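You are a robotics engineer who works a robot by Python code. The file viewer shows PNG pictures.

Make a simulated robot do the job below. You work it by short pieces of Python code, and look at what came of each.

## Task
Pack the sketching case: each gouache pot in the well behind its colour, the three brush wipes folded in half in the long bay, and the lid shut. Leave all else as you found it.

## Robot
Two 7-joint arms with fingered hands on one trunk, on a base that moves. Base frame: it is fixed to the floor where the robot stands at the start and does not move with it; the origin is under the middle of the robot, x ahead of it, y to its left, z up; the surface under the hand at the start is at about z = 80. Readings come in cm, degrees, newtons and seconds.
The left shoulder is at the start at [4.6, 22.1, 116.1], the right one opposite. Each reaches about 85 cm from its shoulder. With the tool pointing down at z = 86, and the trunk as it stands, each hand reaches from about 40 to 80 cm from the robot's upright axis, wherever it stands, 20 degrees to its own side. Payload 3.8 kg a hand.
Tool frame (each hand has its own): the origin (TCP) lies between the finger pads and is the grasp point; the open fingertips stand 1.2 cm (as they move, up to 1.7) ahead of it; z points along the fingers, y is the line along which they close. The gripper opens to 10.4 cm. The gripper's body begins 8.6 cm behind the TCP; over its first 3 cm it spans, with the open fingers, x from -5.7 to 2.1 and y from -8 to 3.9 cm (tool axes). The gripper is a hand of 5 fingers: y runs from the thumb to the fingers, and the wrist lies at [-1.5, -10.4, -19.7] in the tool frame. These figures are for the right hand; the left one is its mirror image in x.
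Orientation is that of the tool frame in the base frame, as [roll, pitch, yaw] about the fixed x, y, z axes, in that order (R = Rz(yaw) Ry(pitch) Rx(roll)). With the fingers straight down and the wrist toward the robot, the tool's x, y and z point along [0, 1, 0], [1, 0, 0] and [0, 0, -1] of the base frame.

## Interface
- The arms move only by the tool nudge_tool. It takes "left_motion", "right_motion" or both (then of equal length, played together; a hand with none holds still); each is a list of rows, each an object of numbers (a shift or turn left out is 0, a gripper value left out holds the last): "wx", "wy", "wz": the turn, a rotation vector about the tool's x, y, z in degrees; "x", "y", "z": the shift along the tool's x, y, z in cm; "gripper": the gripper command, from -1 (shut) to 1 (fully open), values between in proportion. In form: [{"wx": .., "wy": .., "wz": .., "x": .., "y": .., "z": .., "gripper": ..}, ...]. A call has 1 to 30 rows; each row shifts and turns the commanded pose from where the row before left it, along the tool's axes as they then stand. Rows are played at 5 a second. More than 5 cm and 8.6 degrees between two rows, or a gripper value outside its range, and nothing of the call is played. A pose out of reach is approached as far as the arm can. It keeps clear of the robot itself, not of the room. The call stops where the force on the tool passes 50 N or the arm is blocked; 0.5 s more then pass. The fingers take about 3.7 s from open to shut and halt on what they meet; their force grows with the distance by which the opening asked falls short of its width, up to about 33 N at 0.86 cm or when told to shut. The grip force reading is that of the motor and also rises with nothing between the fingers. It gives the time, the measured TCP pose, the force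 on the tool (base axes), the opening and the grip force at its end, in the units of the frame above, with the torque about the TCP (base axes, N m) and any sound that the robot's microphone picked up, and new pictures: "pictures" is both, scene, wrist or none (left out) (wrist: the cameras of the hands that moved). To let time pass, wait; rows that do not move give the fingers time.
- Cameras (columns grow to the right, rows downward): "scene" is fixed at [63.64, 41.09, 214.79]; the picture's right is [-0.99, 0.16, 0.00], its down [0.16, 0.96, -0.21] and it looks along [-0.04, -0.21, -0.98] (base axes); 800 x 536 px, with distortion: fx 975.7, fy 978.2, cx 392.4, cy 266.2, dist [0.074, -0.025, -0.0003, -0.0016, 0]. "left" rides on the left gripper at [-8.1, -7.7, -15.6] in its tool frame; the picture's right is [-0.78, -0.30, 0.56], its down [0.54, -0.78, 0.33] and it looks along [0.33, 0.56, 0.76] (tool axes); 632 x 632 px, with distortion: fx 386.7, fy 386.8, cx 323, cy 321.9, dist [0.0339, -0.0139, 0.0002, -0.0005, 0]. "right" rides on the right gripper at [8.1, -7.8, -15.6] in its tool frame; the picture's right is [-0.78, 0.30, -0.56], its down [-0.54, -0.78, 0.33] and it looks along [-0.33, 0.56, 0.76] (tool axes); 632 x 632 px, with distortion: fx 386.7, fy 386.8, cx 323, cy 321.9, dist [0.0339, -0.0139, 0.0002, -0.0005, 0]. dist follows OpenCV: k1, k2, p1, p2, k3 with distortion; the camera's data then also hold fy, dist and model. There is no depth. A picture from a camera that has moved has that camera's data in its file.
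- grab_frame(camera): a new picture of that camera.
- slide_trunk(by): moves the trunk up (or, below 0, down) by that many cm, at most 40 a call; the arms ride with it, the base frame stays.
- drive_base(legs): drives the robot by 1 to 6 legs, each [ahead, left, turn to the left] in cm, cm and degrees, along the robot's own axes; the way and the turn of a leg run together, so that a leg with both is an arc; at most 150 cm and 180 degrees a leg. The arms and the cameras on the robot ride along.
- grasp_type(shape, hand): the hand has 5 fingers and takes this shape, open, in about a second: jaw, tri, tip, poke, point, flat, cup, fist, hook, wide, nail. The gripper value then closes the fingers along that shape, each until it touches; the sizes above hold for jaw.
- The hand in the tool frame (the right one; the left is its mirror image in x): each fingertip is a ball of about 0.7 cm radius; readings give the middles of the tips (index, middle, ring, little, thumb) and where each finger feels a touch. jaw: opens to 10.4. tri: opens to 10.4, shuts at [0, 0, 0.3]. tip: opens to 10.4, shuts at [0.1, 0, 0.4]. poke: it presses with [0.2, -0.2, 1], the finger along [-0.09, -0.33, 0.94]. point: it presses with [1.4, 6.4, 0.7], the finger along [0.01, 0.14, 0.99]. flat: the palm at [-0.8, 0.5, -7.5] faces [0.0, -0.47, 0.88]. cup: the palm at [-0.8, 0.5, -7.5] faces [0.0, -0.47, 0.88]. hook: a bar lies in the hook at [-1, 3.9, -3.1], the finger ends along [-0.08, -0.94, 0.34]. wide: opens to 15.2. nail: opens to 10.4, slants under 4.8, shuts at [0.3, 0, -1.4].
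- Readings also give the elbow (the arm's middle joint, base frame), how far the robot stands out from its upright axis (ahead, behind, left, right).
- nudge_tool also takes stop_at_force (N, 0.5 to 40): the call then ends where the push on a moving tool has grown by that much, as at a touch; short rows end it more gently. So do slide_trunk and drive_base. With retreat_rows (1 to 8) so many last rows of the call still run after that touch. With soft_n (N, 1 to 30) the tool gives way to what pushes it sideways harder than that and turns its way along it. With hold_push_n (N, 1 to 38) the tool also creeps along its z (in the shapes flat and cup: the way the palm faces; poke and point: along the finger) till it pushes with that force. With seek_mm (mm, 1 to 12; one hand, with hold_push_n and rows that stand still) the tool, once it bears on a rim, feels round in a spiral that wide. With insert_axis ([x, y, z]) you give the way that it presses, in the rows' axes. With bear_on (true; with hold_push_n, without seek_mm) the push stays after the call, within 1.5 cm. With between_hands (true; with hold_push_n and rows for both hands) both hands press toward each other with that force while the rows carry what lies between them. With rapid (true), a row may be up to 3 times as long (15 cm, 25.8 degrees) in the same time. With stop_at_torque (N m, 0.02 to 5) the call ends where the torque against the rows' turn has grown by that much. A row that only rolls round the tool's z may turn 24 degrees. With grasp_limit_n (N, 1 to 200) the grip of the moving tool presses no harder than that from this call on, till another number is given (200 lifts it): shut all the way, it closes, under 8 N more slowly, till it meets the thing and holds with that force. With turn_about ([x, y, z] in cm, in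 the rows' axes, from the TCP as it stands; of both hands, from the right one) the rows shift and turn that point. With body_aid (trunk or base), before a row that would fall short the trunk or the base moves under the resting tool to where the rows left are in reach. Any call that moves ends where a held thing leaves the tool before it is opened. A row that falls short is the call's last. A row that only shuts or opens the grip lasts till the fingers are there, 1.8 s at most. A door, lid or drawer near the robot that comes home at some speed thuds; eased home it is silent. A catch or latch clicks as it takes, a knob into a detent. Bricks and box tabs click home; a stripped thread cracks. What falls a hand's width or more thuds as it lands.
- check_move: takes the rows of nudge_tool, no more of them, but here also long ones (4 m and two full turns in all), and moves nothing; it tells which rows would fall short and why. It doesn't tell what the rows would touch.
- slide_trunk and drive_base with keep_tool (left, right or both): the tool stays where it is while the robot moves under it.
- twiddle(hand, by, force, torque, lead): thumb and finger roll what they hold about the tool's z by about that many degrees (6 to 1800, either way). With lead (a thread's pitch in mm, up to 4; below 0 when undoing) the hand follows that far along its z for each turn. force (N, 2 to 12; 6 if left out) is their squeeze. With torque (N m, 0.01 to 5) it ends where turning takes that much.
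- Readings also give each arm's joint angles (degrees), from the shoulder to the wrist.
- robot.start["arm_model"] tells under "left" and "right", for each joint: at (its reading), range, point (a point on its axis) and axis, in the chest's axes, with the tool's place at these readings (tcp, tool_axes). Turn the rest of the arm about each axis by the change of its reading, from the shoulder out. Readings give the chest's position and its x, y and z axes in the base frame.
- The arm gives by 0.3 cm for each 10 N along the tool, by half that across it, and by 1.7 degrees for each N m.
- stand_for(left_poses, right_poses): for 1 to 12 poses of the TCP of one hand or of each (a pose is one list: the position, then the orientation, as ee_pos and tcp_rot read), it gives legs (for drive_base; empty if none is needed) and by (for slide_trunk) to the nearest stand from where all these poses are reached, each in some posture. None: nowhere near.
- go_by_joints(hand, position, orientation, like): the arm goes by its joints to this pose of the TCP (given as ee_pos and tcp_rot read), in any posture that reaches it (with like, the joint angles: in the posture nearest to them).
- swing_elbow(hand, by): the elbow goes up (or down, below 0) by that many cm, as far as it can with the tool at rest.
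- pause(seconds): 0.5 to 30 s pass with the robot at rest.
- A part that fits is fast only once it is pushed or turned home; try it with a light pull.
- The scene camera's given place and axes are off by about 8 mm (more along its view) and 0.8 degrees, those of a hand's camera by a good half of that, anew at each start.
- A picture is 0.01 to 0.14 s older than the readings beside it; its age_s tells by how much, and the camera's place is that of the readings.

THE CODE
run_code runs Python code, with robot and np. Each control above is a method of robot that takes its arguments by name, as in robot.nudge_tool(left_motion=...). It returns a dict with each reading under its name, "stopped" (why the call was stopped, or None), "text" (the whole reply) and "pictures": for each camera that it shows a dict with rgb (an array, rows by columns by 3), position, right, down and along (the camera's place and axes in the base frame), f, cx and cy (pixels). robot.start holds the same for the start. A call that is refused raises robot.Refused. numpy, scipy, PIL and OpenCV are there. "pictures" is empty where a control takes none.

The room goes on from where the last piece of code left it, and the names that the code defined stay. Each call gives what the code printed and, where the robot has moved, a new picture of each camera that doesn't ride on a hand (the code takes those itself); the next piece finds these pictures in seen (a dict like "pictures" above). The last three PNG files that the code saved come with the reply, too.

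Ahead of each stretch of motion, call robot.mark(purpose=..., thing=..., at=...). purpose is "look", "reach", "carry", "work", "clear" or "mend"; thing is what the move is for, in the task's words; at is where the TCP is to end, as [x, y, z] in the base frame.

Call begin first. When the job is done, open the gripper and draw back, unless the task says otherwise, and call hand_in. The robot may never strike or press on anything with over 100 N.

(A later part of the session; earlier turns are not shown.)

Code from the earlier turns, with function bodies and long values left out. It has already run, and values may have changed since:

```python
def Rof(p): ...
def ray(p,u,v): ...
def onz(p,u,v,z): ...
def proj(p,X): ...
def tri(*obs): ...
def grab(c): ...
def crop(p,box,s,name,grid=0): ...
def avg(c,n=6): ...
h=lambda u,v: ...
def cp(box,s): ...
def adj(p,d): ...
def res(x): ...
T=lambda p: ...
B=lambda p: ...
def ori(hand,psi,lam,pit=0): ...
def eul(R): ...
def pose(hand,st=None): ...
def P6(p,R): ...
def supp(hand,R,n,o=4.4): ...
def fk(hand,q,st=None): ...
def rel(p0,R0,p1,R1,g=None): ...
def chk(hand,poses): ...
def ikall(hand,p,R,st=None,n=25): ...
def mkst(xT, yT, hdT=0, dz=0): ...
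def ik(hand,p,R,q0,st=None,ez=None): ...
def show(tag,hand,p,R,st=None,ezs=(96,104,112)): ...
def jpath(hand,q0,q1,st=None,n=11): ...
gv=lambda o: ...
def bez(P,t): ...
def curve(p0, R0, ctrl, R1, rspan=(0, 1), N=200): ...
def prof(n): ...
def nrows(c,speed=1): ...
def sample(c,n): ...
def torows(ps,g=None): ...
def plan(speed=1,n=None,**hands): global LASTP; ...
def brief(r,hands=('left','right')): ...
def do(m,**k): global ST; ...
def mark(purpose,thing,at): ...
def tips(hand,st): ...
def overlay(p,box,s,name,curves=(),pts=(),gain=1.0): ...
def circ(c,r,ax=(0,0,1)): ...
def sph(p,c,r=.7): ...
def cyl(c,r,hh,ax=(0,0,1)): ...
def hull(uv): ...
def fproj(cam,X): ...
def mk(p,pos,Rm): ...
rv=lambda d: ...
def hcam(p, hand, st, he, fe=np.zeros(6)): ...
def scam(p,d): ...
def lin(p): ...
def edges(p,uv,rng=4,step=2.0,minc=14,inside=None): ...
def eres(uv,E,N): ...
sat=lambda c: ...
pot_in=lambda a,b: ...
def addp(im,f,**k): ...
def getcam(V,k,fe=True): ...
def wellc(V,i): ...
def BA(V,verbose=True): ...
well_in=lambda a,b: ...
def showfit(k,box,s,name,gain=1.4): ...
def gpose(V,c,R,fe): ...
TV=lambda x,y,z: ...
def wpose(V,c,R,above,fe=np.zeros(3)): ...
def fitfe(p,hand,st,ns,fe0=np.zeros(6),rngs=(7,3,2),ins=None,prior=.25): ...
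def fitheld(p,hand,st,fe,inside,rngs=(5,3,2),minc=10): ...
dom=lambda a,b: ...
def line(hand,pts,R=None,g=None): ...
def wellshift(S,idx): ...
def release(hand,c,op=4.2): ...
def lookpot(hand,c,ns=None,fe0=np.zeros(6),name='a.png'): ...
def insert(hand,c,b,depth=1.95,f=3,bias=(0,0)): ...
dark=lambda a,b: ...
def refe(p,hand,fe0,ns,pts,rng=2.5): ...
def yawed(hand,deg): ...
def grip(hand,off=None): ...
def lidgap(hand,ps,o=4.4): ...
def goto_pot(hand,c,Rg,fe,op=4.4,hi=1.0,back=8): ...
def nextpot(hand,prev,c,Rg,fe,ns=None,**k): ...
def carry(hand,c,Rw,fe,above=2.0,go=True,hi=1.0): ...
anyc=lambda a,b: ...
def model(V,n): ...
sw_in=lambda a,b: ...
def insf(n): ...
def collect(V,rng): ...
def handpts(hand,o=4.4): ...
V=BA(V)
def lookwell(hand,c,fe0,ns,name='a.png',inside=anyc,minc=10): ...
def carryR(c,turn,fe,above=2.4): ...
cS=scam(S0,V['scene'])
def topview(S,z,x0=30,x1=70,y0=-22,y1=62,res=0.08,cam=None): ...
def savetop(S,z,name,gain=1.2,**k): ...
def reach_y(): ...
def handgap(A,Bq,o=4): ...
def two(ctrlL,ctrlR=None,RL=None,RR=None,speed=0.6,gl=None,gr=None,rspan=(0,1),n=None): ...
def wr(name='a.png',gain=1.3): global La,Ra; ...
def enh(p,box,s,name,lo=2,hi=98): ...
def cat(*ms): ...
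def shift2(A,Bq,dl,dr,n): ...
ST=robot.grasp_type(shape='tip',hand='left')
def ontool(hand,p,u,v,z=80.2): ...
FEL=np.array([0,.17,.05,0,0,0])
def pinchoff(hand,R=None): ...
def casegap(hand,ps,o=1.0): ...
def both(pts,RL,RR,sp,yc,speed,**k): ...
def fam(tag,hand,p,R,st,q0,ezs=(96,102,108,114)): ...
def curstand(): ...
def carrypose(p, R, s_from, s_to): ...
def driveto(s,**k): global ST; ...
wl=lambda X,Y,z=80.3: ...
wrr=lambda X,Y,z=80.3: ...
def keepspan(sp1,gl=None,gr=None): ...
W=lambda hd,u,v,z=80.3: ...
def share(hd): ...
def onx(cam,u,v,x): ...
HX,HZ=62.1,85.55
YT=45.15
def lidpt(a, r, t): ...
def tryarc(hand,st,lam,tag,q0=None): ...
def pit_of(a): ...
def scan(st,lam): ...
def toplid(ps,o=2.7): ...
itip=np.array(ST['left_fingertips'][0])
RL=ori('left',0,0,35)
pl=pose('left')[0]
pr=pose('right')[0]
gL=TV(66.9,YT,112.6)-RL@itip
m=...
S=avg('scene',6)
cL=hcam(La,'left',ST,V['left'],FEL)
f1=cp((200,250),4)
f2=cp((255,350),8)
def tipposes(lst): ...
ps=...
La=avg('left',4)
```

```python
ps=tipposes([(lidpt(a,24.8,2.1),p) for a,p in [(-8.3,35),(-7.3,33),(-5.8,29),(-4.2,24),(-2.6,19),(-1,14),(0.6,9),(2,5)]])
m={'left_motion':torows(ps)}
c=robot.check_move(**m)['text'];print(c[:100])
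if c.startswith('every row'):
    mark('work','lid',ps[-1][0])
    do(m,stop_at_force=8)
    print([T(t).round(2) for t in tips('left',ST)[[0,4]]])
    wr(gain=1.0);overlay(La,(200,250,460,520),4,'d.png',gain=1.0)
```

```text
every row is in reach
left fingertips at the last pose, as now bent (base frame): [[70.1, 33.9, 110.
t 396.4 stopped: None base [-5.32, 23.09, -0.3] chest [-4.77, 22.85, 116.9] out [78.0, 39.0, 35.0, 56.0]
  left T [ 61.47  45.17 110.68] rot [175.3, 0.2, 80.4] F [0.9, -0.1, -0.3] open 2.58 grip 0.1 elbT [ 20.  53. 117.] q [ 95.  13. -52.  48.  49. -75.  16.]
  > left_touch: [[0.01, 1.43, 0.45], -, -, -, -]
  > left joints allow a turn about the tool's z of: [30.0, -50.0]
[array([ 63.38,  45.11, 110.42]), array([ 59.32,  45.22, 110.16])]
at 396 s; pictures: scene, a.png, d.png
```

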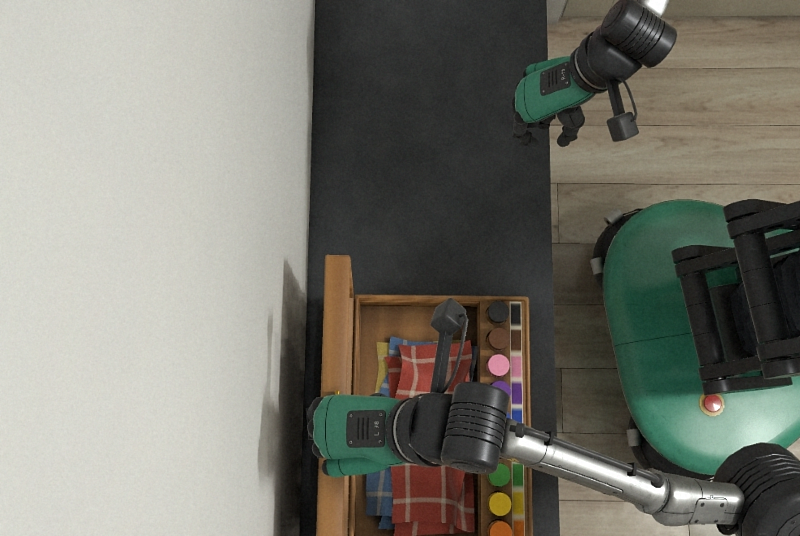

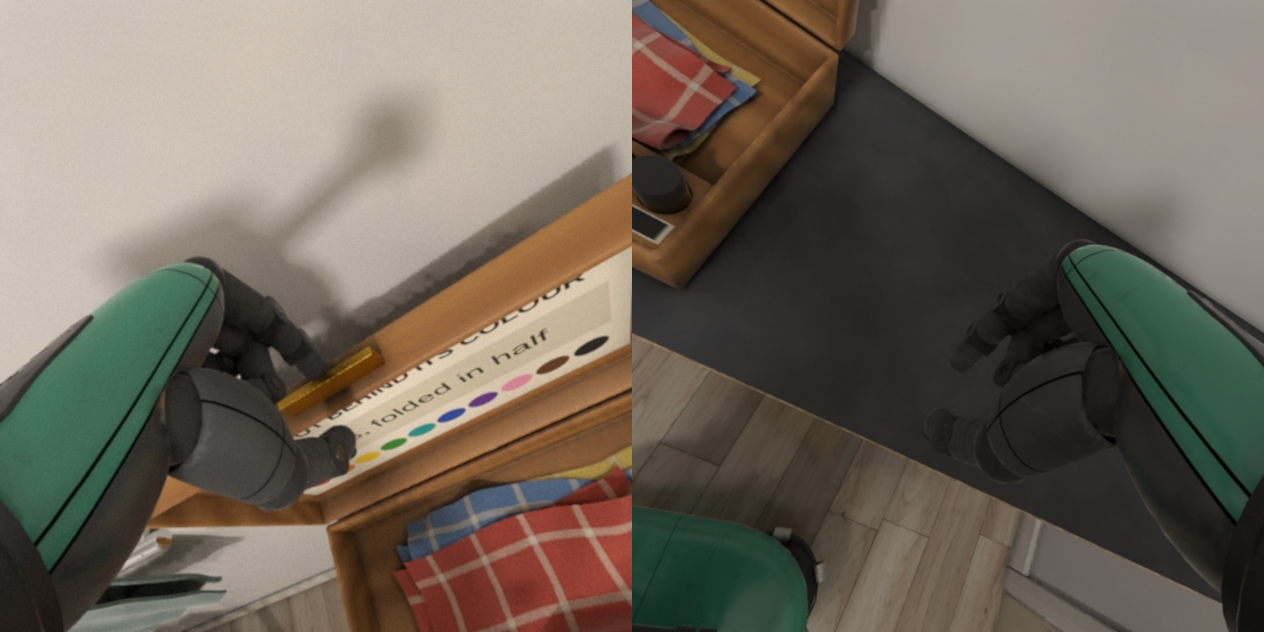

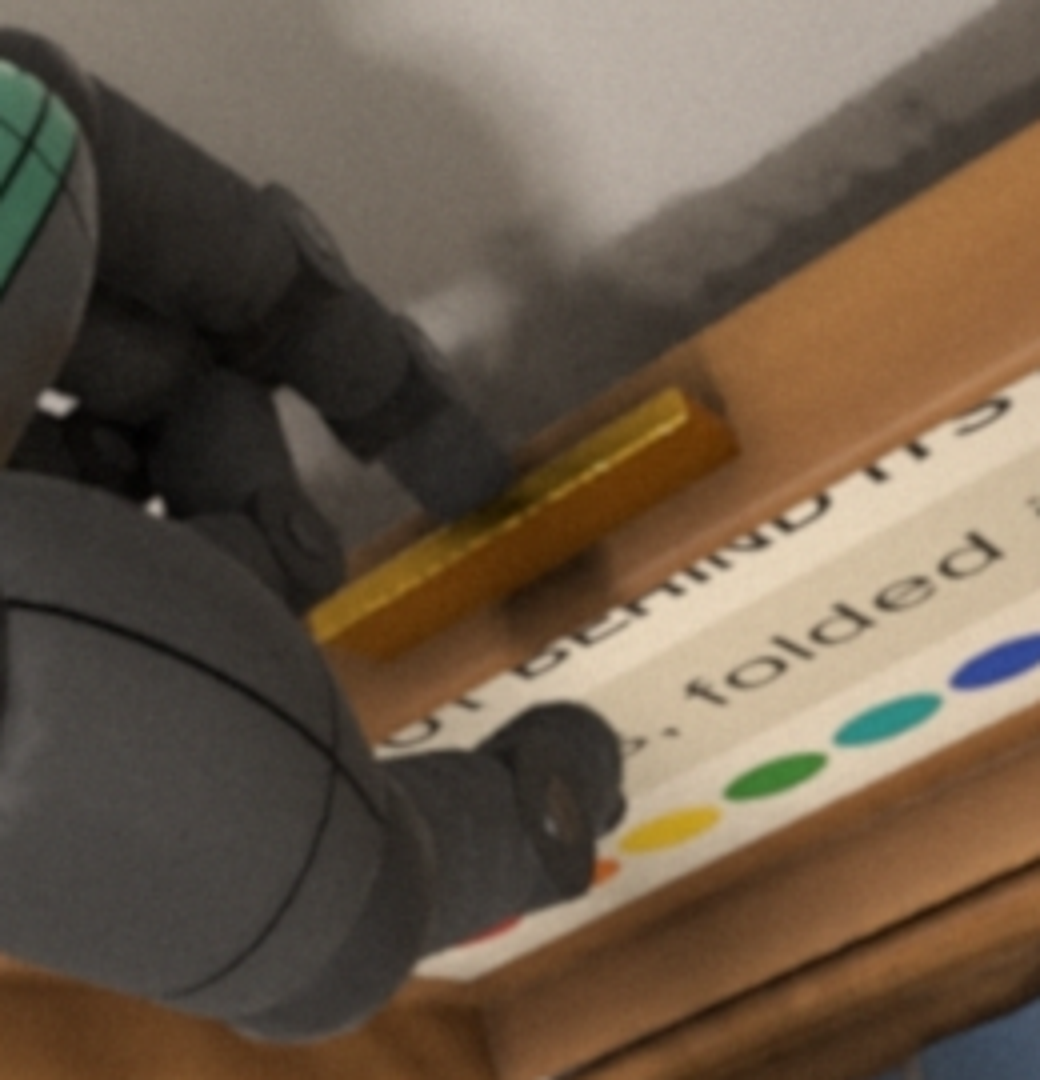

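```python
mark('reach','lid',pose('left')[0])
do({'left_motion':[{'z':-0.1,'gripper':-1},{'gripper':-1}]},grasp_limit_n=14)
print([T(t).round(2) for t in tips('left',ST)[[0,4]]],ST['left_fingertips'])
La=avg('left',4);overlay(La,(200,250,460,520),4,'d.png',gain=1.0)
```

```text
t 397.2 stopped: None base [-5.32, 23.09, -0.3] chest [-4.77, 22.84, 116.9] out [78.0, 39.0, 35.0, 56.0]
  left T [ 61.44  45.17 110.79] rot [175.3, 0.2, 80.4] F [0.2, 0.1, -0.1] open 2.0 grip 0.0 elbT [ 20.  53. 117.] q [ 95.  13. -52.  48.  49. -75.  16.]
  > left joints allow a turn about the tool's z of: [30.0, -50.0]
[array([ 63.59,  45.18, 110.58]), array([ 60.28,  45.2 , 110.4 ])] [[0.01, 2.13, 0.39], [0.86, -0.4, -4.74], [2.5, -0.7, -5.53], [3.73, -0.83, -6.21], [0.03, -1.18, 0.29]]
at 398 s; pictures: scene, d.png
```

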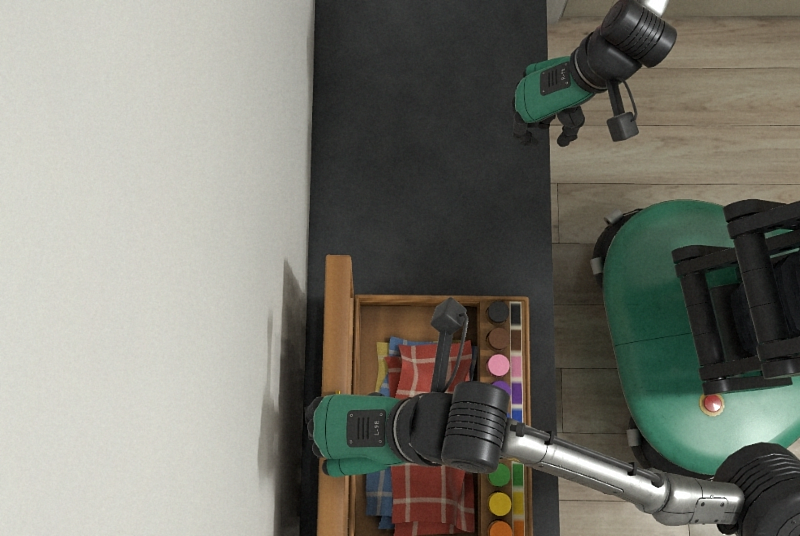

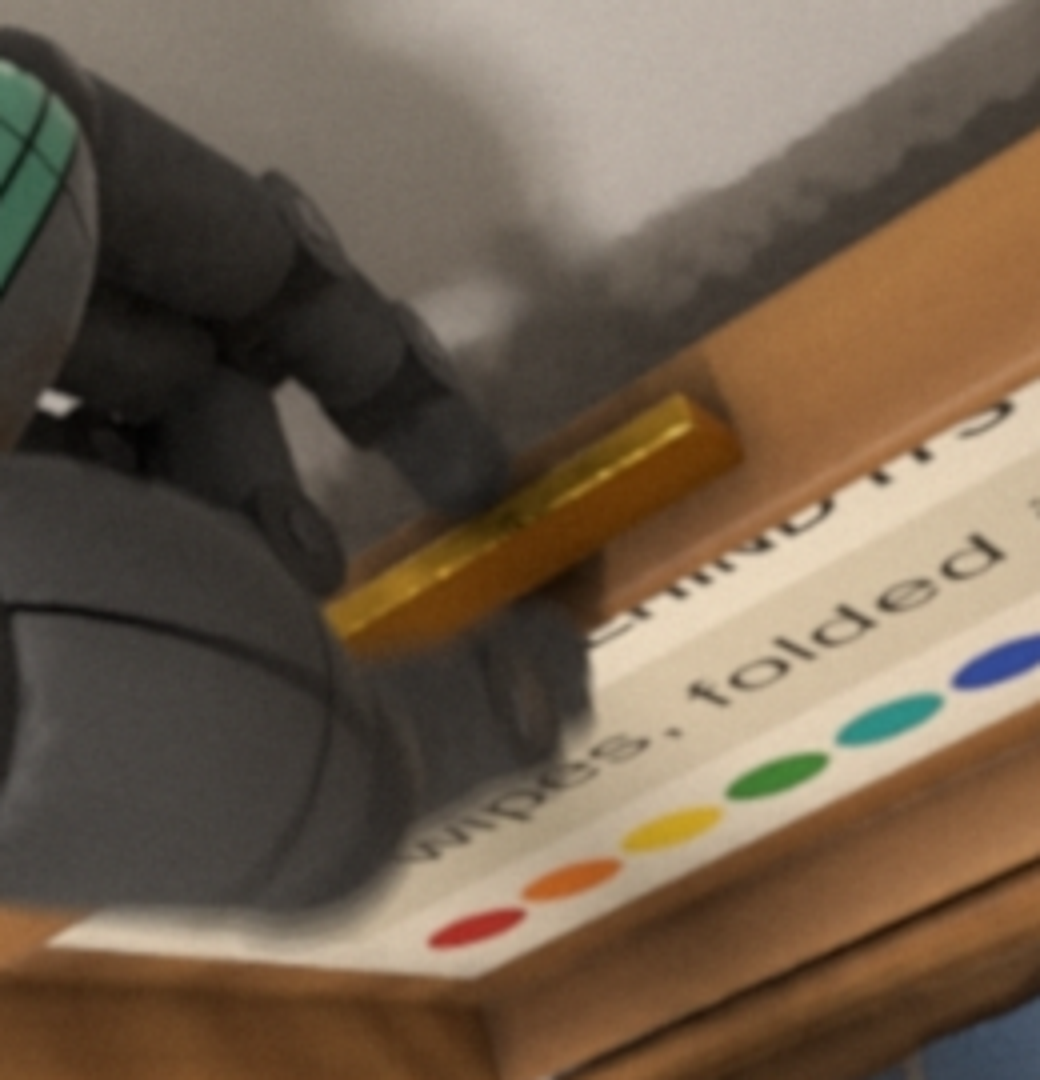

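```python
ST=robot.pause(seconds=0.6);brief(ST,['left'])
print([T(t).round(2) for t in tips('left',ST)[[0,4]]],ST['left_fingertips'])
La=avg('left',4);overlay(La,(200,250,460,520),4,'d.png',gain=1.0)
```

```text
t 398.9 stopped: None base [-5.32, 23.1, -0.3] chest [-4.76, 22.86, 116.9] out [77.0, 39.0, 35.0, 56.0]
  left T [ 61.44  45.2  110.77] rot [175.3, 0.1, 80.4] F [0.3, 0.4, -0.2] open 0.88 grip 13.8 elbT [ 20.  53. 117.] q [ 95.  13. -52.  48.  49. -75.  16.]
  > left_mean force: [0.31, 0.06, 0.0]
  > left_touch: [[-0.06, 0.98, 0.33], -, -, -, [-0.12, 0.51, 0.36]]
  > right_mean force: [0.68, -0.33, 0.45]
[array([ 62.89,  45.1 , 110.53]), array([ 61.45,  45.05, 110.69])] [[-0.1, 1.42, 0.36], [0.88, -0.43, -5.09], [2.54, -0.7, -5.88], [3.54, -0.75, -6.53], [-0.15, 0.0, 0.08]]
at 399 s; pictures: scene, d.png
```

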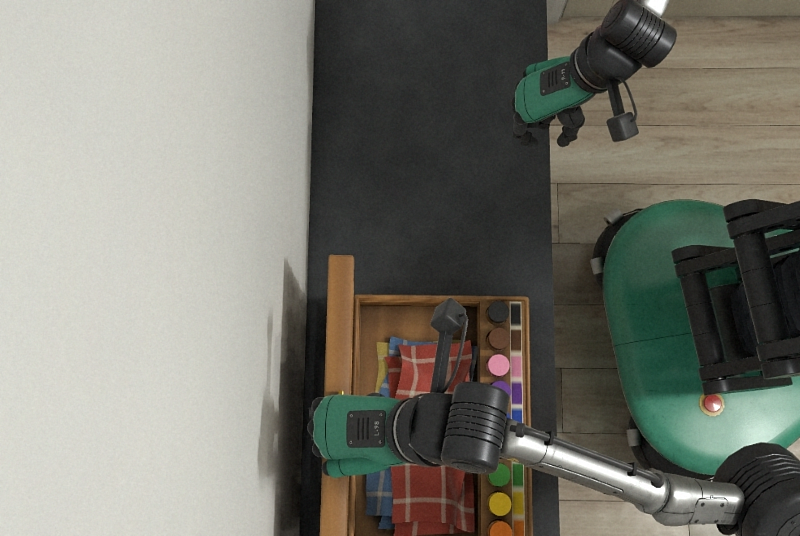

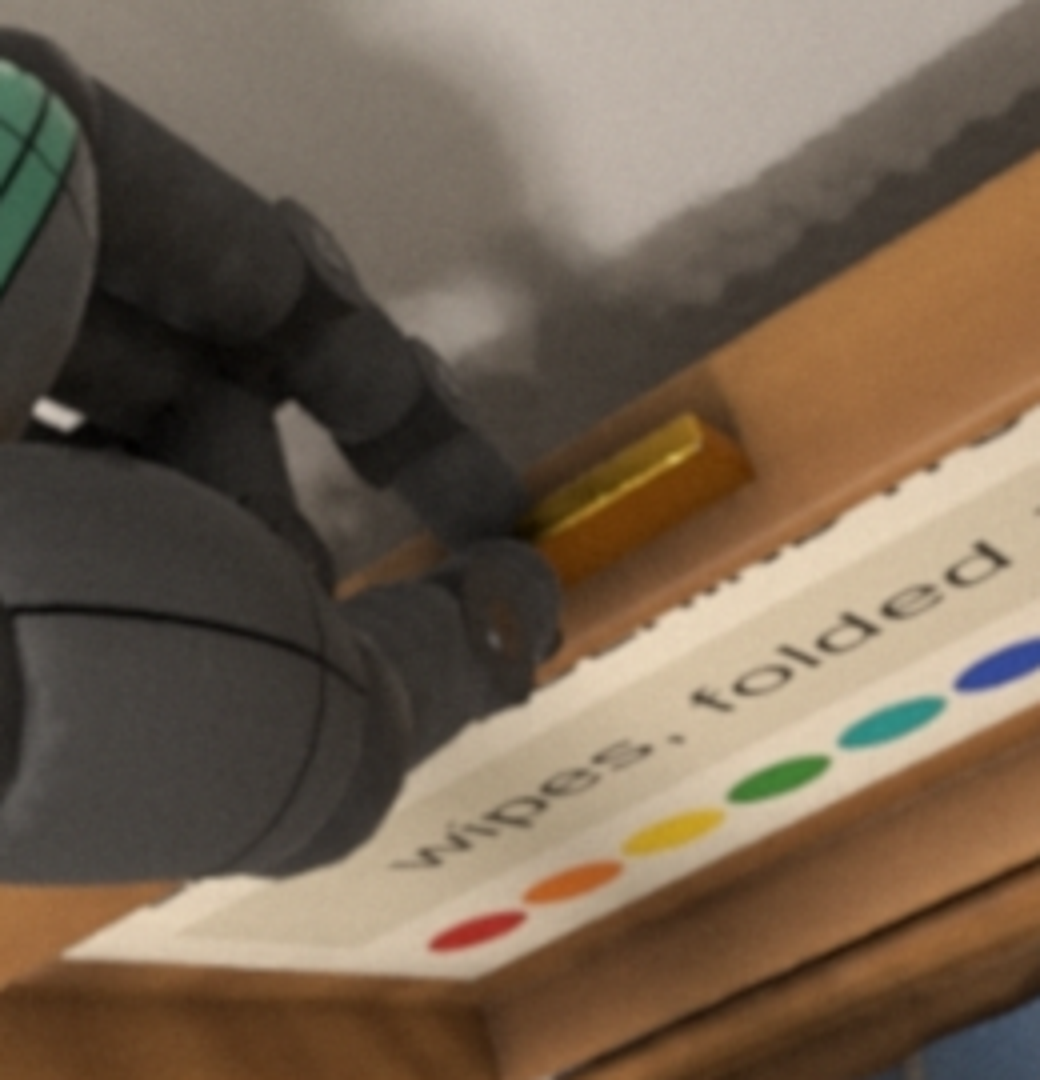

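```python
ctool=np.array([-0.09,0.75,0.35])
p,R=pose('left');c0=T(p+R@ctool);print(c0)
r0=np.hypot(c0[0]-HX,c0[2]-HZ);ph0=np.degrees(np.arctan2(HX-c0[0],c0[2]-HZ));a0=ph0+np.degrees(np.arcsin(1.12/r0));print(r0,ph0,a0)
def arcpose(a,r):
    ph=np.radians(ph0+a-a0);R=ori('left',0,0,np.interp(a,[a0,90],[4.7,86.5]))
    return B(np.array([HX-r*np.sin(ph),c0[1],HZ+r*np.cos(ph)]))-R@ctool,R
def arcrows(a1,a2,n,r1,r2):
    u=prof(n)[0];ps=[arcpose(a1+(a2-a1)*x,r1+(r2-r1)*x) for x in u];return {'left_motion':torows(ps)},ps
mall,ps=arcrows(a0,90,22,r0,r0)
print(robot.check_move(**mall)['text'][:400])
X=T(handpts('left',0.5)[:,:3]@ps[-1][1].T+ps[-1][0]);print(X.round(1))
```

```text
[ 62.22  45.11 110.48]
24.93306813204782 -0.2714491947602025 2.3031586896586855
every row is in reach
left fingertips at the last pose, as now bent (base frame): [[44.3, 38.1, 87.2], [39.0, 40.0, 85.8], [38.5, 41.7, 85.5], [38.1, 42.9, 85.4], [44.0, 38.2, 85.9]]
[[37.2 45.2 86.9]
 [35.7 45.  87.6]
 [34.  44.7 89.8]
 [29.3 44.1 89.6]
 [32.4 46.2 89.7]
 [31.8 48.2 89.2]
 [30.7 49.8 88.5]
 [27.4 49.8 88.3]
 [22.5 49.2 81.8]
 [16.5 46.7 76.8]
 [37.  45.2 85. ]
 [34.1 45.2 82.1]
 [30.5 44.9 81.5]
 [26.6 44.7 82.6]
 [20.8 37.1 79.2]]
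at 399 s; pictures: scene
```

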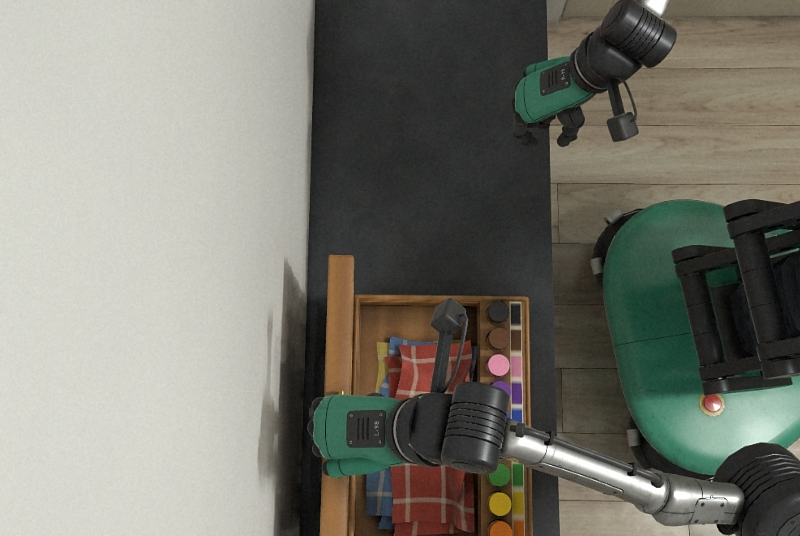

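```python
def radial(a):
    F=T(np.array(ST['left_force']));a=np.radians(a)
    return 'radial out %.1f  tangential(open) %.1f side %.1f'%(-F[0]*np.sin(a)+F[2]*np.cos(a),F[0]*np.cos(a)+F[2]*np.sin(a),F[1])
m,ps=arcrows(a0,40,12,r0,r0-0.2)
mark('work','lid',arcpose(90,r0-0.3)[0])
do(m)
print(radial(40),ST['left_fingertips'],T(pose('left')[0]-ps[-1][0]).round(2))
wr(gain=1.1);overlay(La,(200,250,460,520),4,'d.png',gain=1.1)
```

```text
t 401.9 stopped: None base [-5.32, 23.1, -0.3] chest [-4.76, 22.94, 116.89] out [60.0, 39.0, 53.0, 56.0]
  left T [ 46.09  45.32 105.04] rot [139.9, 0.0, 80.5] F [0.5, 4.6, 0.3] open 0.8 grip 13.6 elbT [  3.  69. 105.] q [ 54.  56. -49. 125.  10. -57.  61.]
  > left_touch: [[0.0, 1.04, 0.3], -, -, -, [0.05, 0.47, 0.31]]
  > left joints allow a turn about the tool's z of: [230.0, -80.0]
radial out 0.4  tangential(open) -0.0 side 4.6 [[-0.1, 1.42, 0.36], [0.77, -0.21, -5.89], [2.5, -0.44, -6.45], [3.73, -0.6, -7.02], [0.06, 0.0, 0.07]] [-0.17  0.12  0.06]
at 402 s; pictures: scene, a.png, d.png
```

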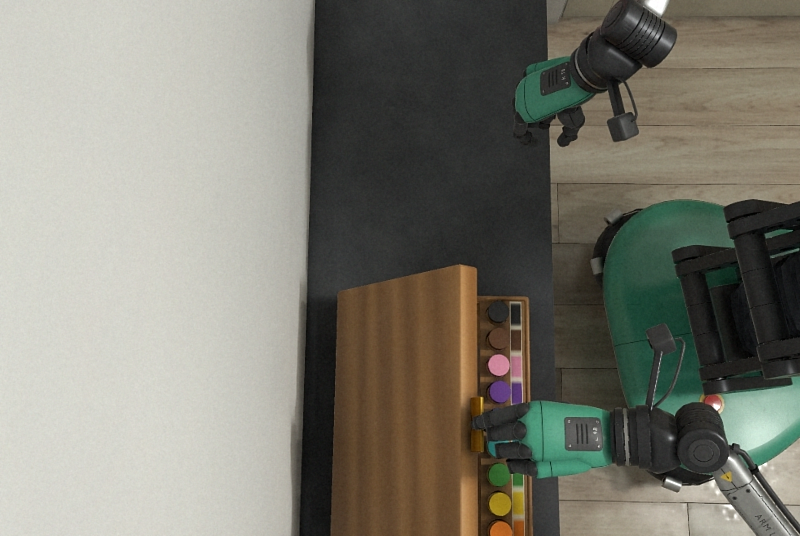

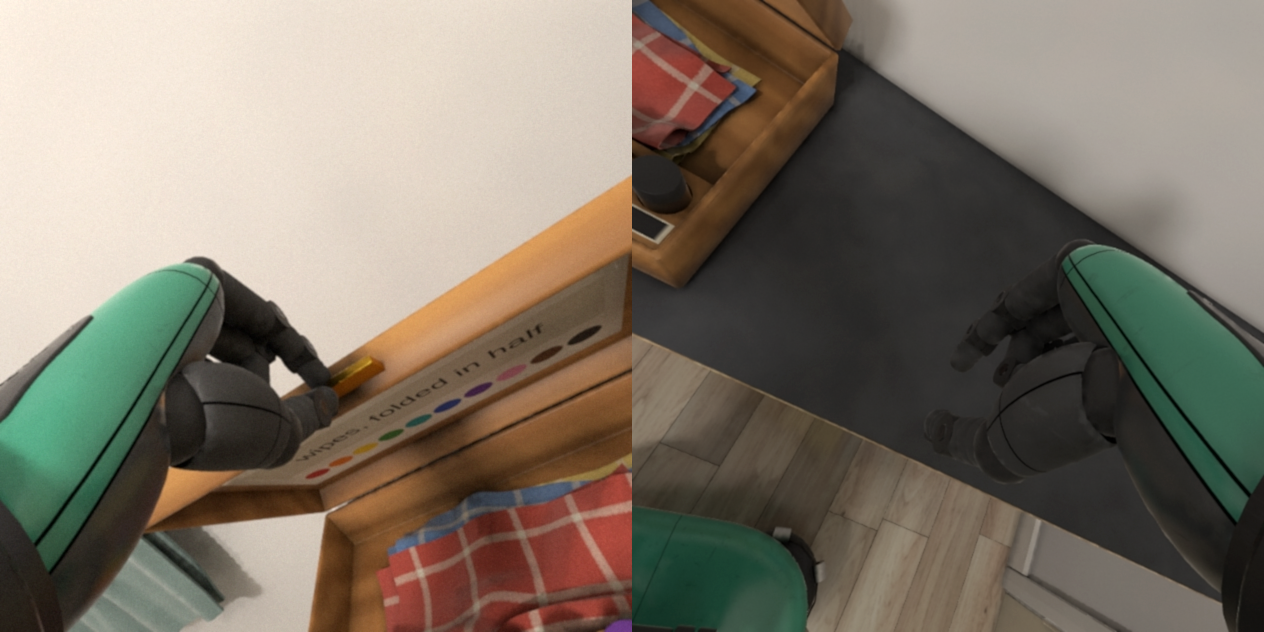

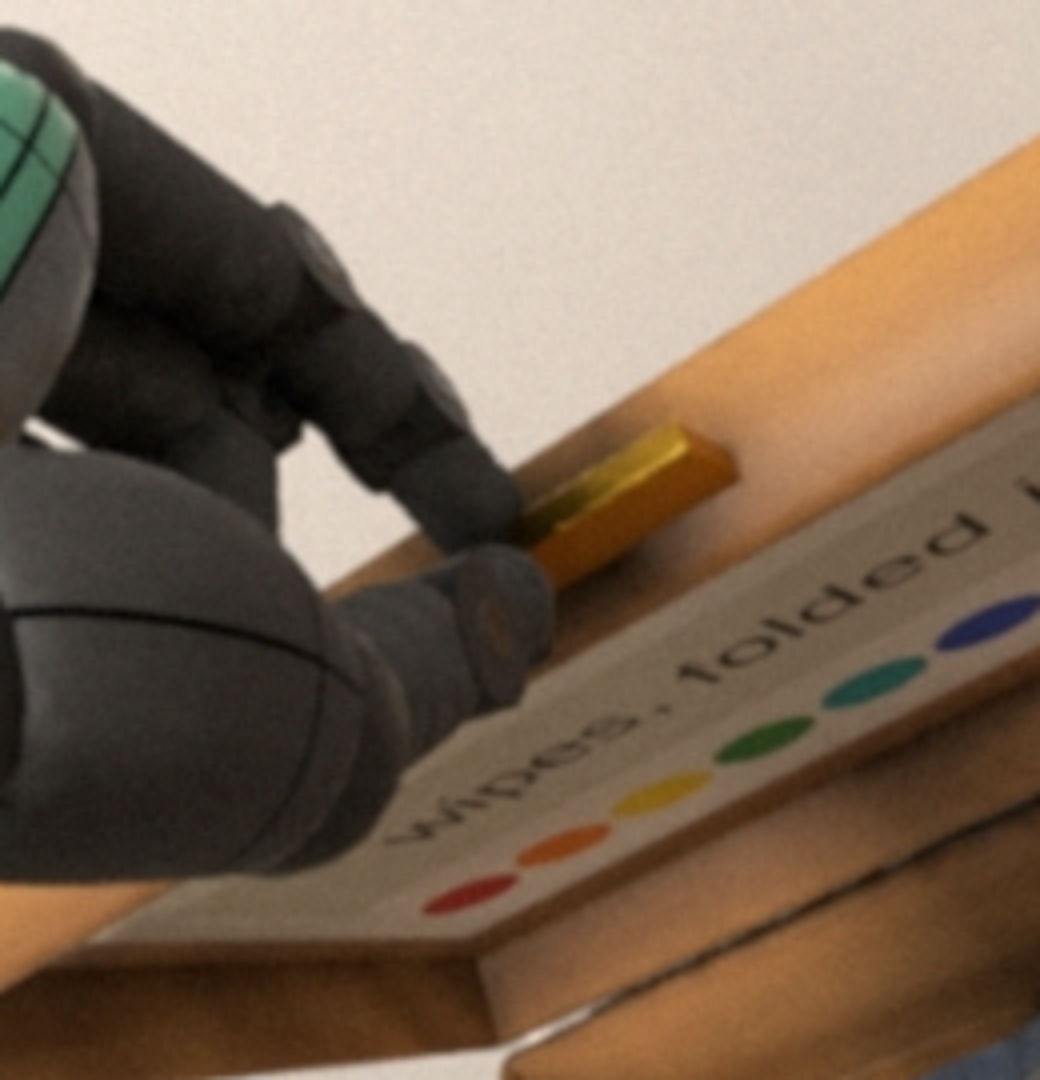

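```python
def arcrows2(a1,a2,n,r1,r2,y1,y2):
    u=prof(n)[0];ps=[]
    for x in u:
        p,R=arcpose(a1+(a2-a1)*x,r1+(r2-r1)*x);ps.append((p+TV(0,y1+(y2-y1)*min(1,2*x),0),R))
    return {'left_motion':torows(ps)},ps
m,ps=arcrows2(40,80,13,r0-0.2,r0-0.5,0,0.3)
print(robot.check_move(**m)['text'][:30])
do(m)
print(radial(80),ST['left_fingertips'],T(pose('left')[0]-ps[-1][0]).round(2))
wr(gain=1.1);overlay(La,(200,250,460,520),4,'d.png',gain=1.1)
```

```text
every row is in reach
left fin
t 405.0 stopped: None base [-5.32, 23.1, -0.3] chest [-4.84, 22.94, 116.81] out [51.0, 39.0, 52.0, 56.0]
  left T [37.36 45.39 90.33] rot [102.4, 0.4, 80.3] F [-5.5, 4.0, 0.3] open 0.8 grip 13.6 elbT [-8. 66. 97.] q [ 14.  52. -54. 111. -99. -59. 132.]
  > left_touch: [[-0.11, 1.02, 0.31], -, -, -, [0.01, 0.49, 0.21]]
  > left joints allow a turn about the tool's z of: [280.0, -170.0]
radial out 6.1  tangential(open) -0.8 side 3.0 [[-0.1, 1.42, 0.36], [0.77, -0.21, -5.89], [2.55, -0.48, -6.57], [3.73, -0.6, -7.02], [0.02, 0.02, 0.1]] [-0.39 -0.11  0.11]
at 405 s; pictures: scene, a.png, d.png
```

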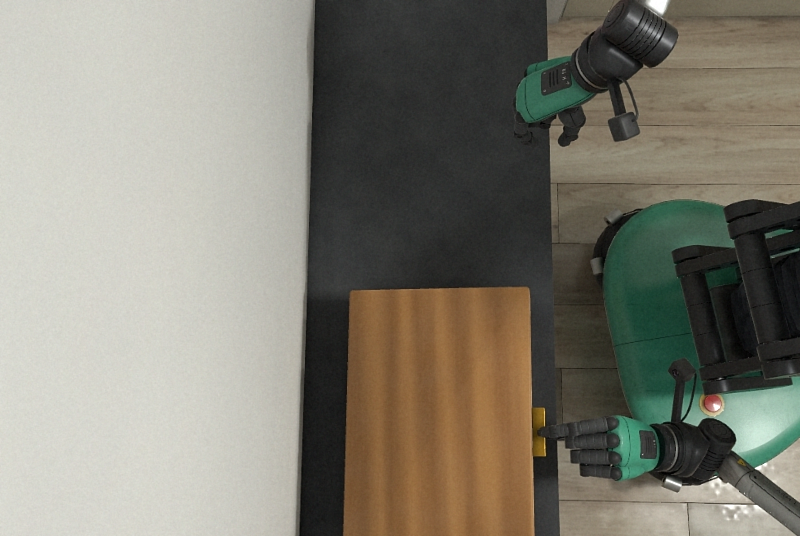

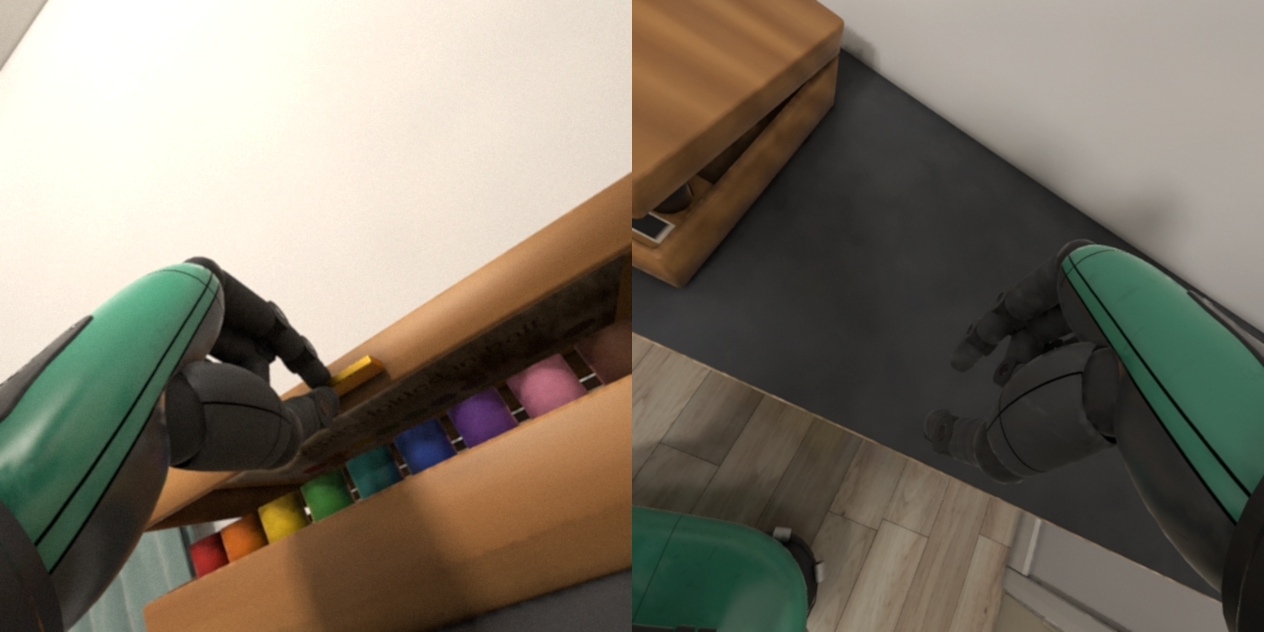

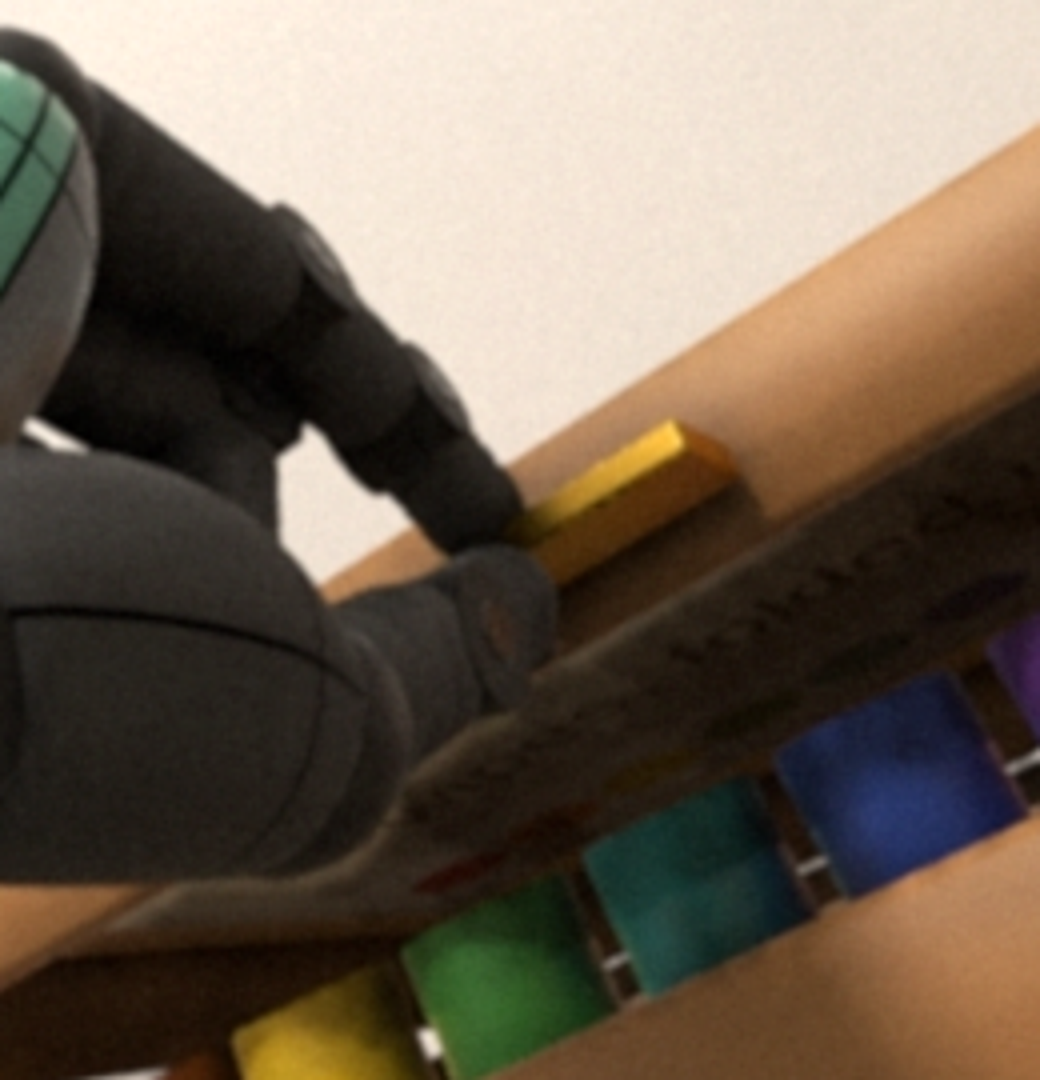

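```python
ps=[ps[-1]]
for a in np.r_[81,np.arange(82.5,88,1.5),np.arange(88,92.6,0.75)]:
    p,R=arcpose(a,r0-0.25);ps.append((p+TV(0,0.45,0),R))
m={'left_motion':torows(ps)}
print(robot.check_move(**m)['text'][:30])
do(m,stop_at_force=9)
p,R=pose('left');print(radial(90),T(p+R@ctool).round(2),ST['left_fingertips'])
wr(gain=1.2);overlay(La,(200,250,460,520),4,'d.png',gain=1.1)
```

```text
every row is in reach
left fin
t 408.4 stopped: stopped in row 12 (left hand): the force on the tool changed by as much as was asked; the commanded pose now lies on the row's line, as far along as the tool got base [-5.32, 23.1, -0.3] chest [-4.9, 22.82, 116.81] out [50.0, 39.0, 48.0, 56.0]
  left T [36.58 45.32 85.71] rot [92.8, 0.6, 80.2] F [-4.4, 0.0, 4.7] open 0.85 grip 14.6 elbT [-6. 63. 94.] q [  16.   43.  -59.   93. -114.  -72.  145.]
  > left_touch: [[0.01, 1.13, 0.39], -, -, -, [-0.01, 0.69, 0.51]]
  > left joints allow a turn about the tool's z of: [160.0, -60.0]
  > stopped in row 12 (left hand): the force on the tool changed by as much as was asked; the commanded pose now lies on the row's line, as far along as the tool got
radial out 4.3  tangential(open) 4.7 side -0.7 [36.97 45.24 86.44] [[0.0, 1.56, 0.4], [0.77, -0.26, -5.98], [2.55, -0.48, -6.57], [3.73, -0.6, -7.02], [-0.12, 0.71, -0.06]]
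at 408 s; pictures: scene, a.png, d.png
```

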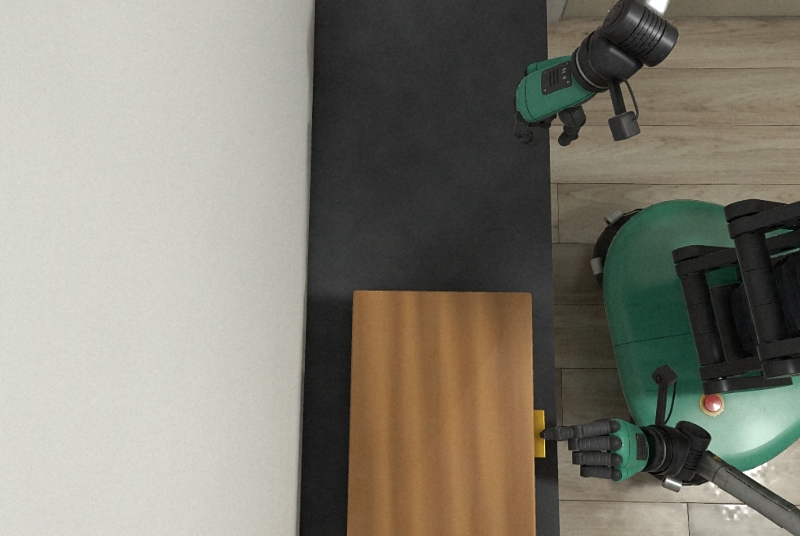

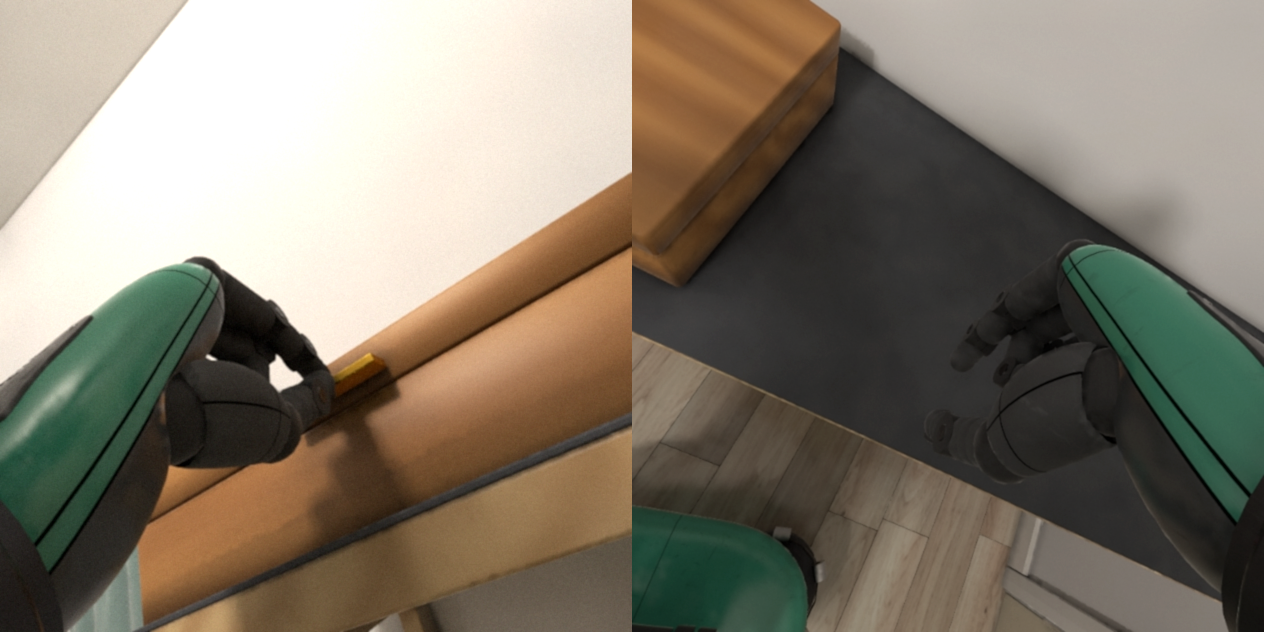

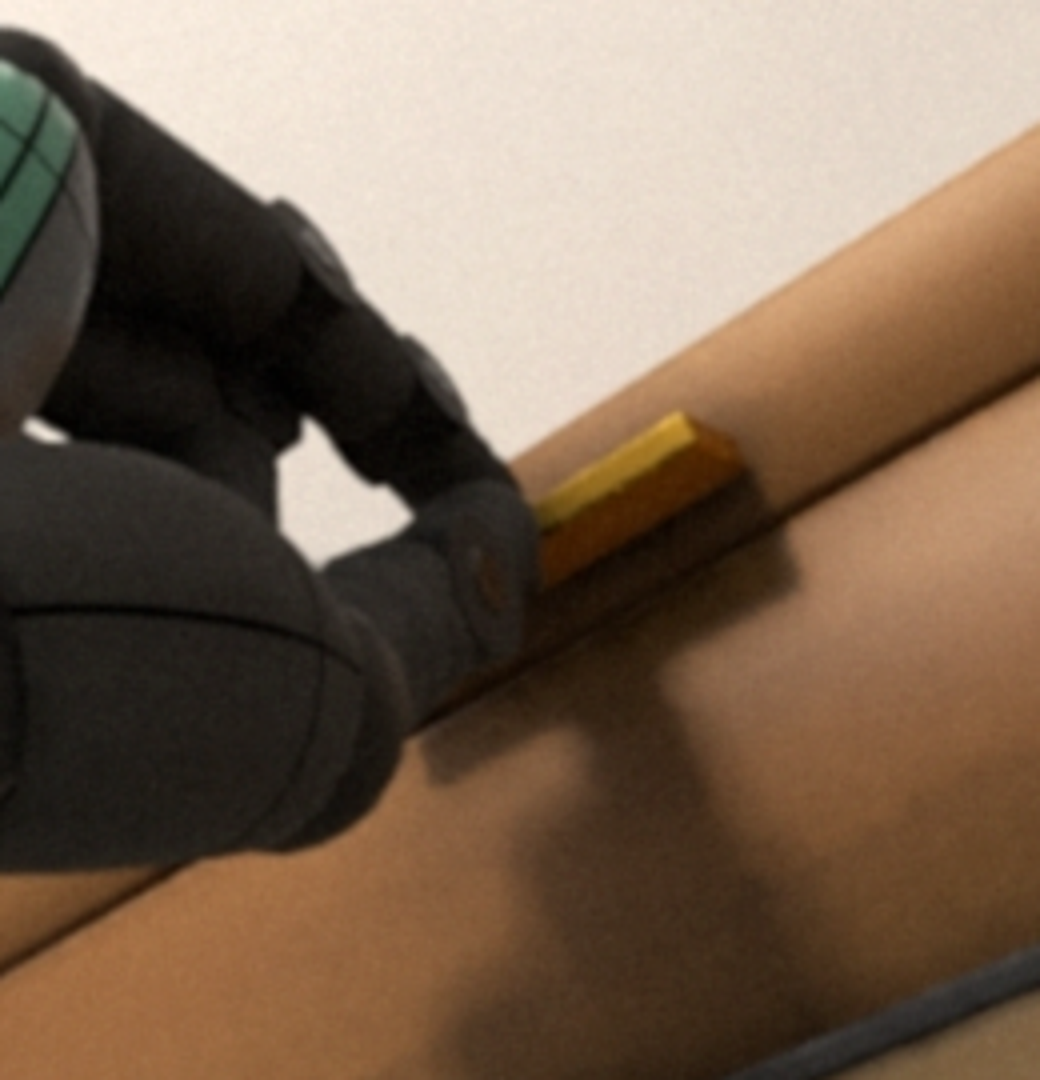

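```python
pl,Rl=pose('left');pr,Rr=pose('right')
gL=TV(27,47,97)
m=plan(speed=0.6,left=dict(ctrl=[pl+TV(-5,0,1.2),pl+TV(-9,0,4),gL],R=ori('left',0,0,55),rspan=(0.25,1)),right=dict(ctrl=[TV(33,9,98)],R=Rr))
n=len(m['left_motion'])
for i,r in enumerate(m['left_motion']): r['gripper']=gv(2.0) if i<3 else 1
for r in m['right_motion']: r['gripper']=1
for a in LASTP['left']: print(T(a[0]).round(1))
c=robot.check_move(**m)['text'];print(c[:100])
if c.startswith('every row'):
    mark('clear','lid',gL)
    do(m)
    wr(gain=1.2)
```

```text
[36.6 45.3 85.7]
[35.7 45.3 85.9]
[34.1 45.3 86.5]
[32.2 45.4 87.4]
[30.9 45.5 88.4]
[29.7 45.6 89.5]
[28.8 45.8 90.8]
[28.1 46.  92.3]
[27.5 46.3 93.8]
[27.2 46.6 95.3]
[27.1 46.9 96.4]
[27. 47. 97.]
left hand would fall short: row 9, 10, 11 (row 9: joint 4 at its end (1 is at the shoulder); short b
at 408 s; pictures: scene
```

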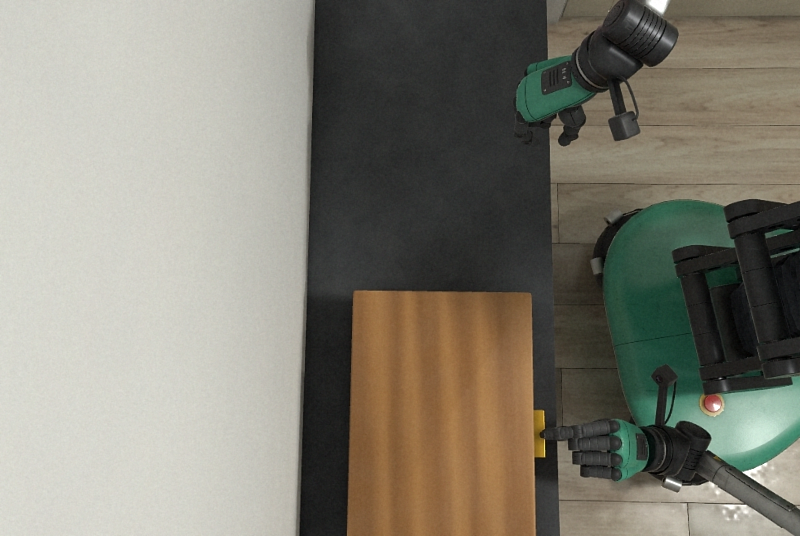

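```python
gL=TV(23,46,87.5)
m=plan(speed=0.6,left=dict(ctrl=[pl+TV(-5,0,1.2),gL],R=ori('left',0,0,80),rspan=(0.25,1)),right=dict(ctrl=[TV(34,9,98)],R=Rr))
for i,r in enumerate(m['left_motion']): r['gripper']=gv(2.0) if i<3 else 1
for r in m['right_motion']: r['gripper']=1
for k in m: m[k]=m[k]+[{'gripper':1}]
c=robot.check_move(**m)['text'];print(c[:200])
if c.startswith('every row'):
    mark('clear','lid',gL)
    do(m)
    wr(gain=1.2)
    overlay(La,(150,200,632,560),2.4,'d.png',gain=1.1)
```

```text
every row is in reach
left fingertips at the last pose, as now bent (base frame): [[31.4, 41.5, 88.7], [25.2, 43.3, 88.2], [24.8, 45.1, 88.0], [24.6, 46.3, 88.0], [30.9, 41.3, 88.0]]
right fingertips 
t 410.2 stopped: None base [-5.32, 23.09, -0.3] chest [-4.74, 22.86, 116.81] out [47.0, 39.0, 55.0, 57.0]
  left T [23.44 46.1  87.4 ] rot [100.8, -0.4, 80.5] F [0.0, 0.1, 0.0] open 9.57 grip 0.0 elbT [-13.  69. 101.] q [  -2.   63.  -60.  118. -111.  -79.  134.]
  right T [34.13  8.99 97.98] rot [-169.4, -9.9, 78.2] F [0.3, -0.1, 0.0] open 9.93 grip 0.0 elbT [ 13. -25. 115.] q [  86.   77.  -74.  137. -110.   78. -105.]
  > left joints allow a turn about the tool's z of: [110.0, -130.0]
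  > right joints allow a turn about the tool's z of: [300.0, -40.0]
at 411 s; pictures: scene, a.png, d.png
```

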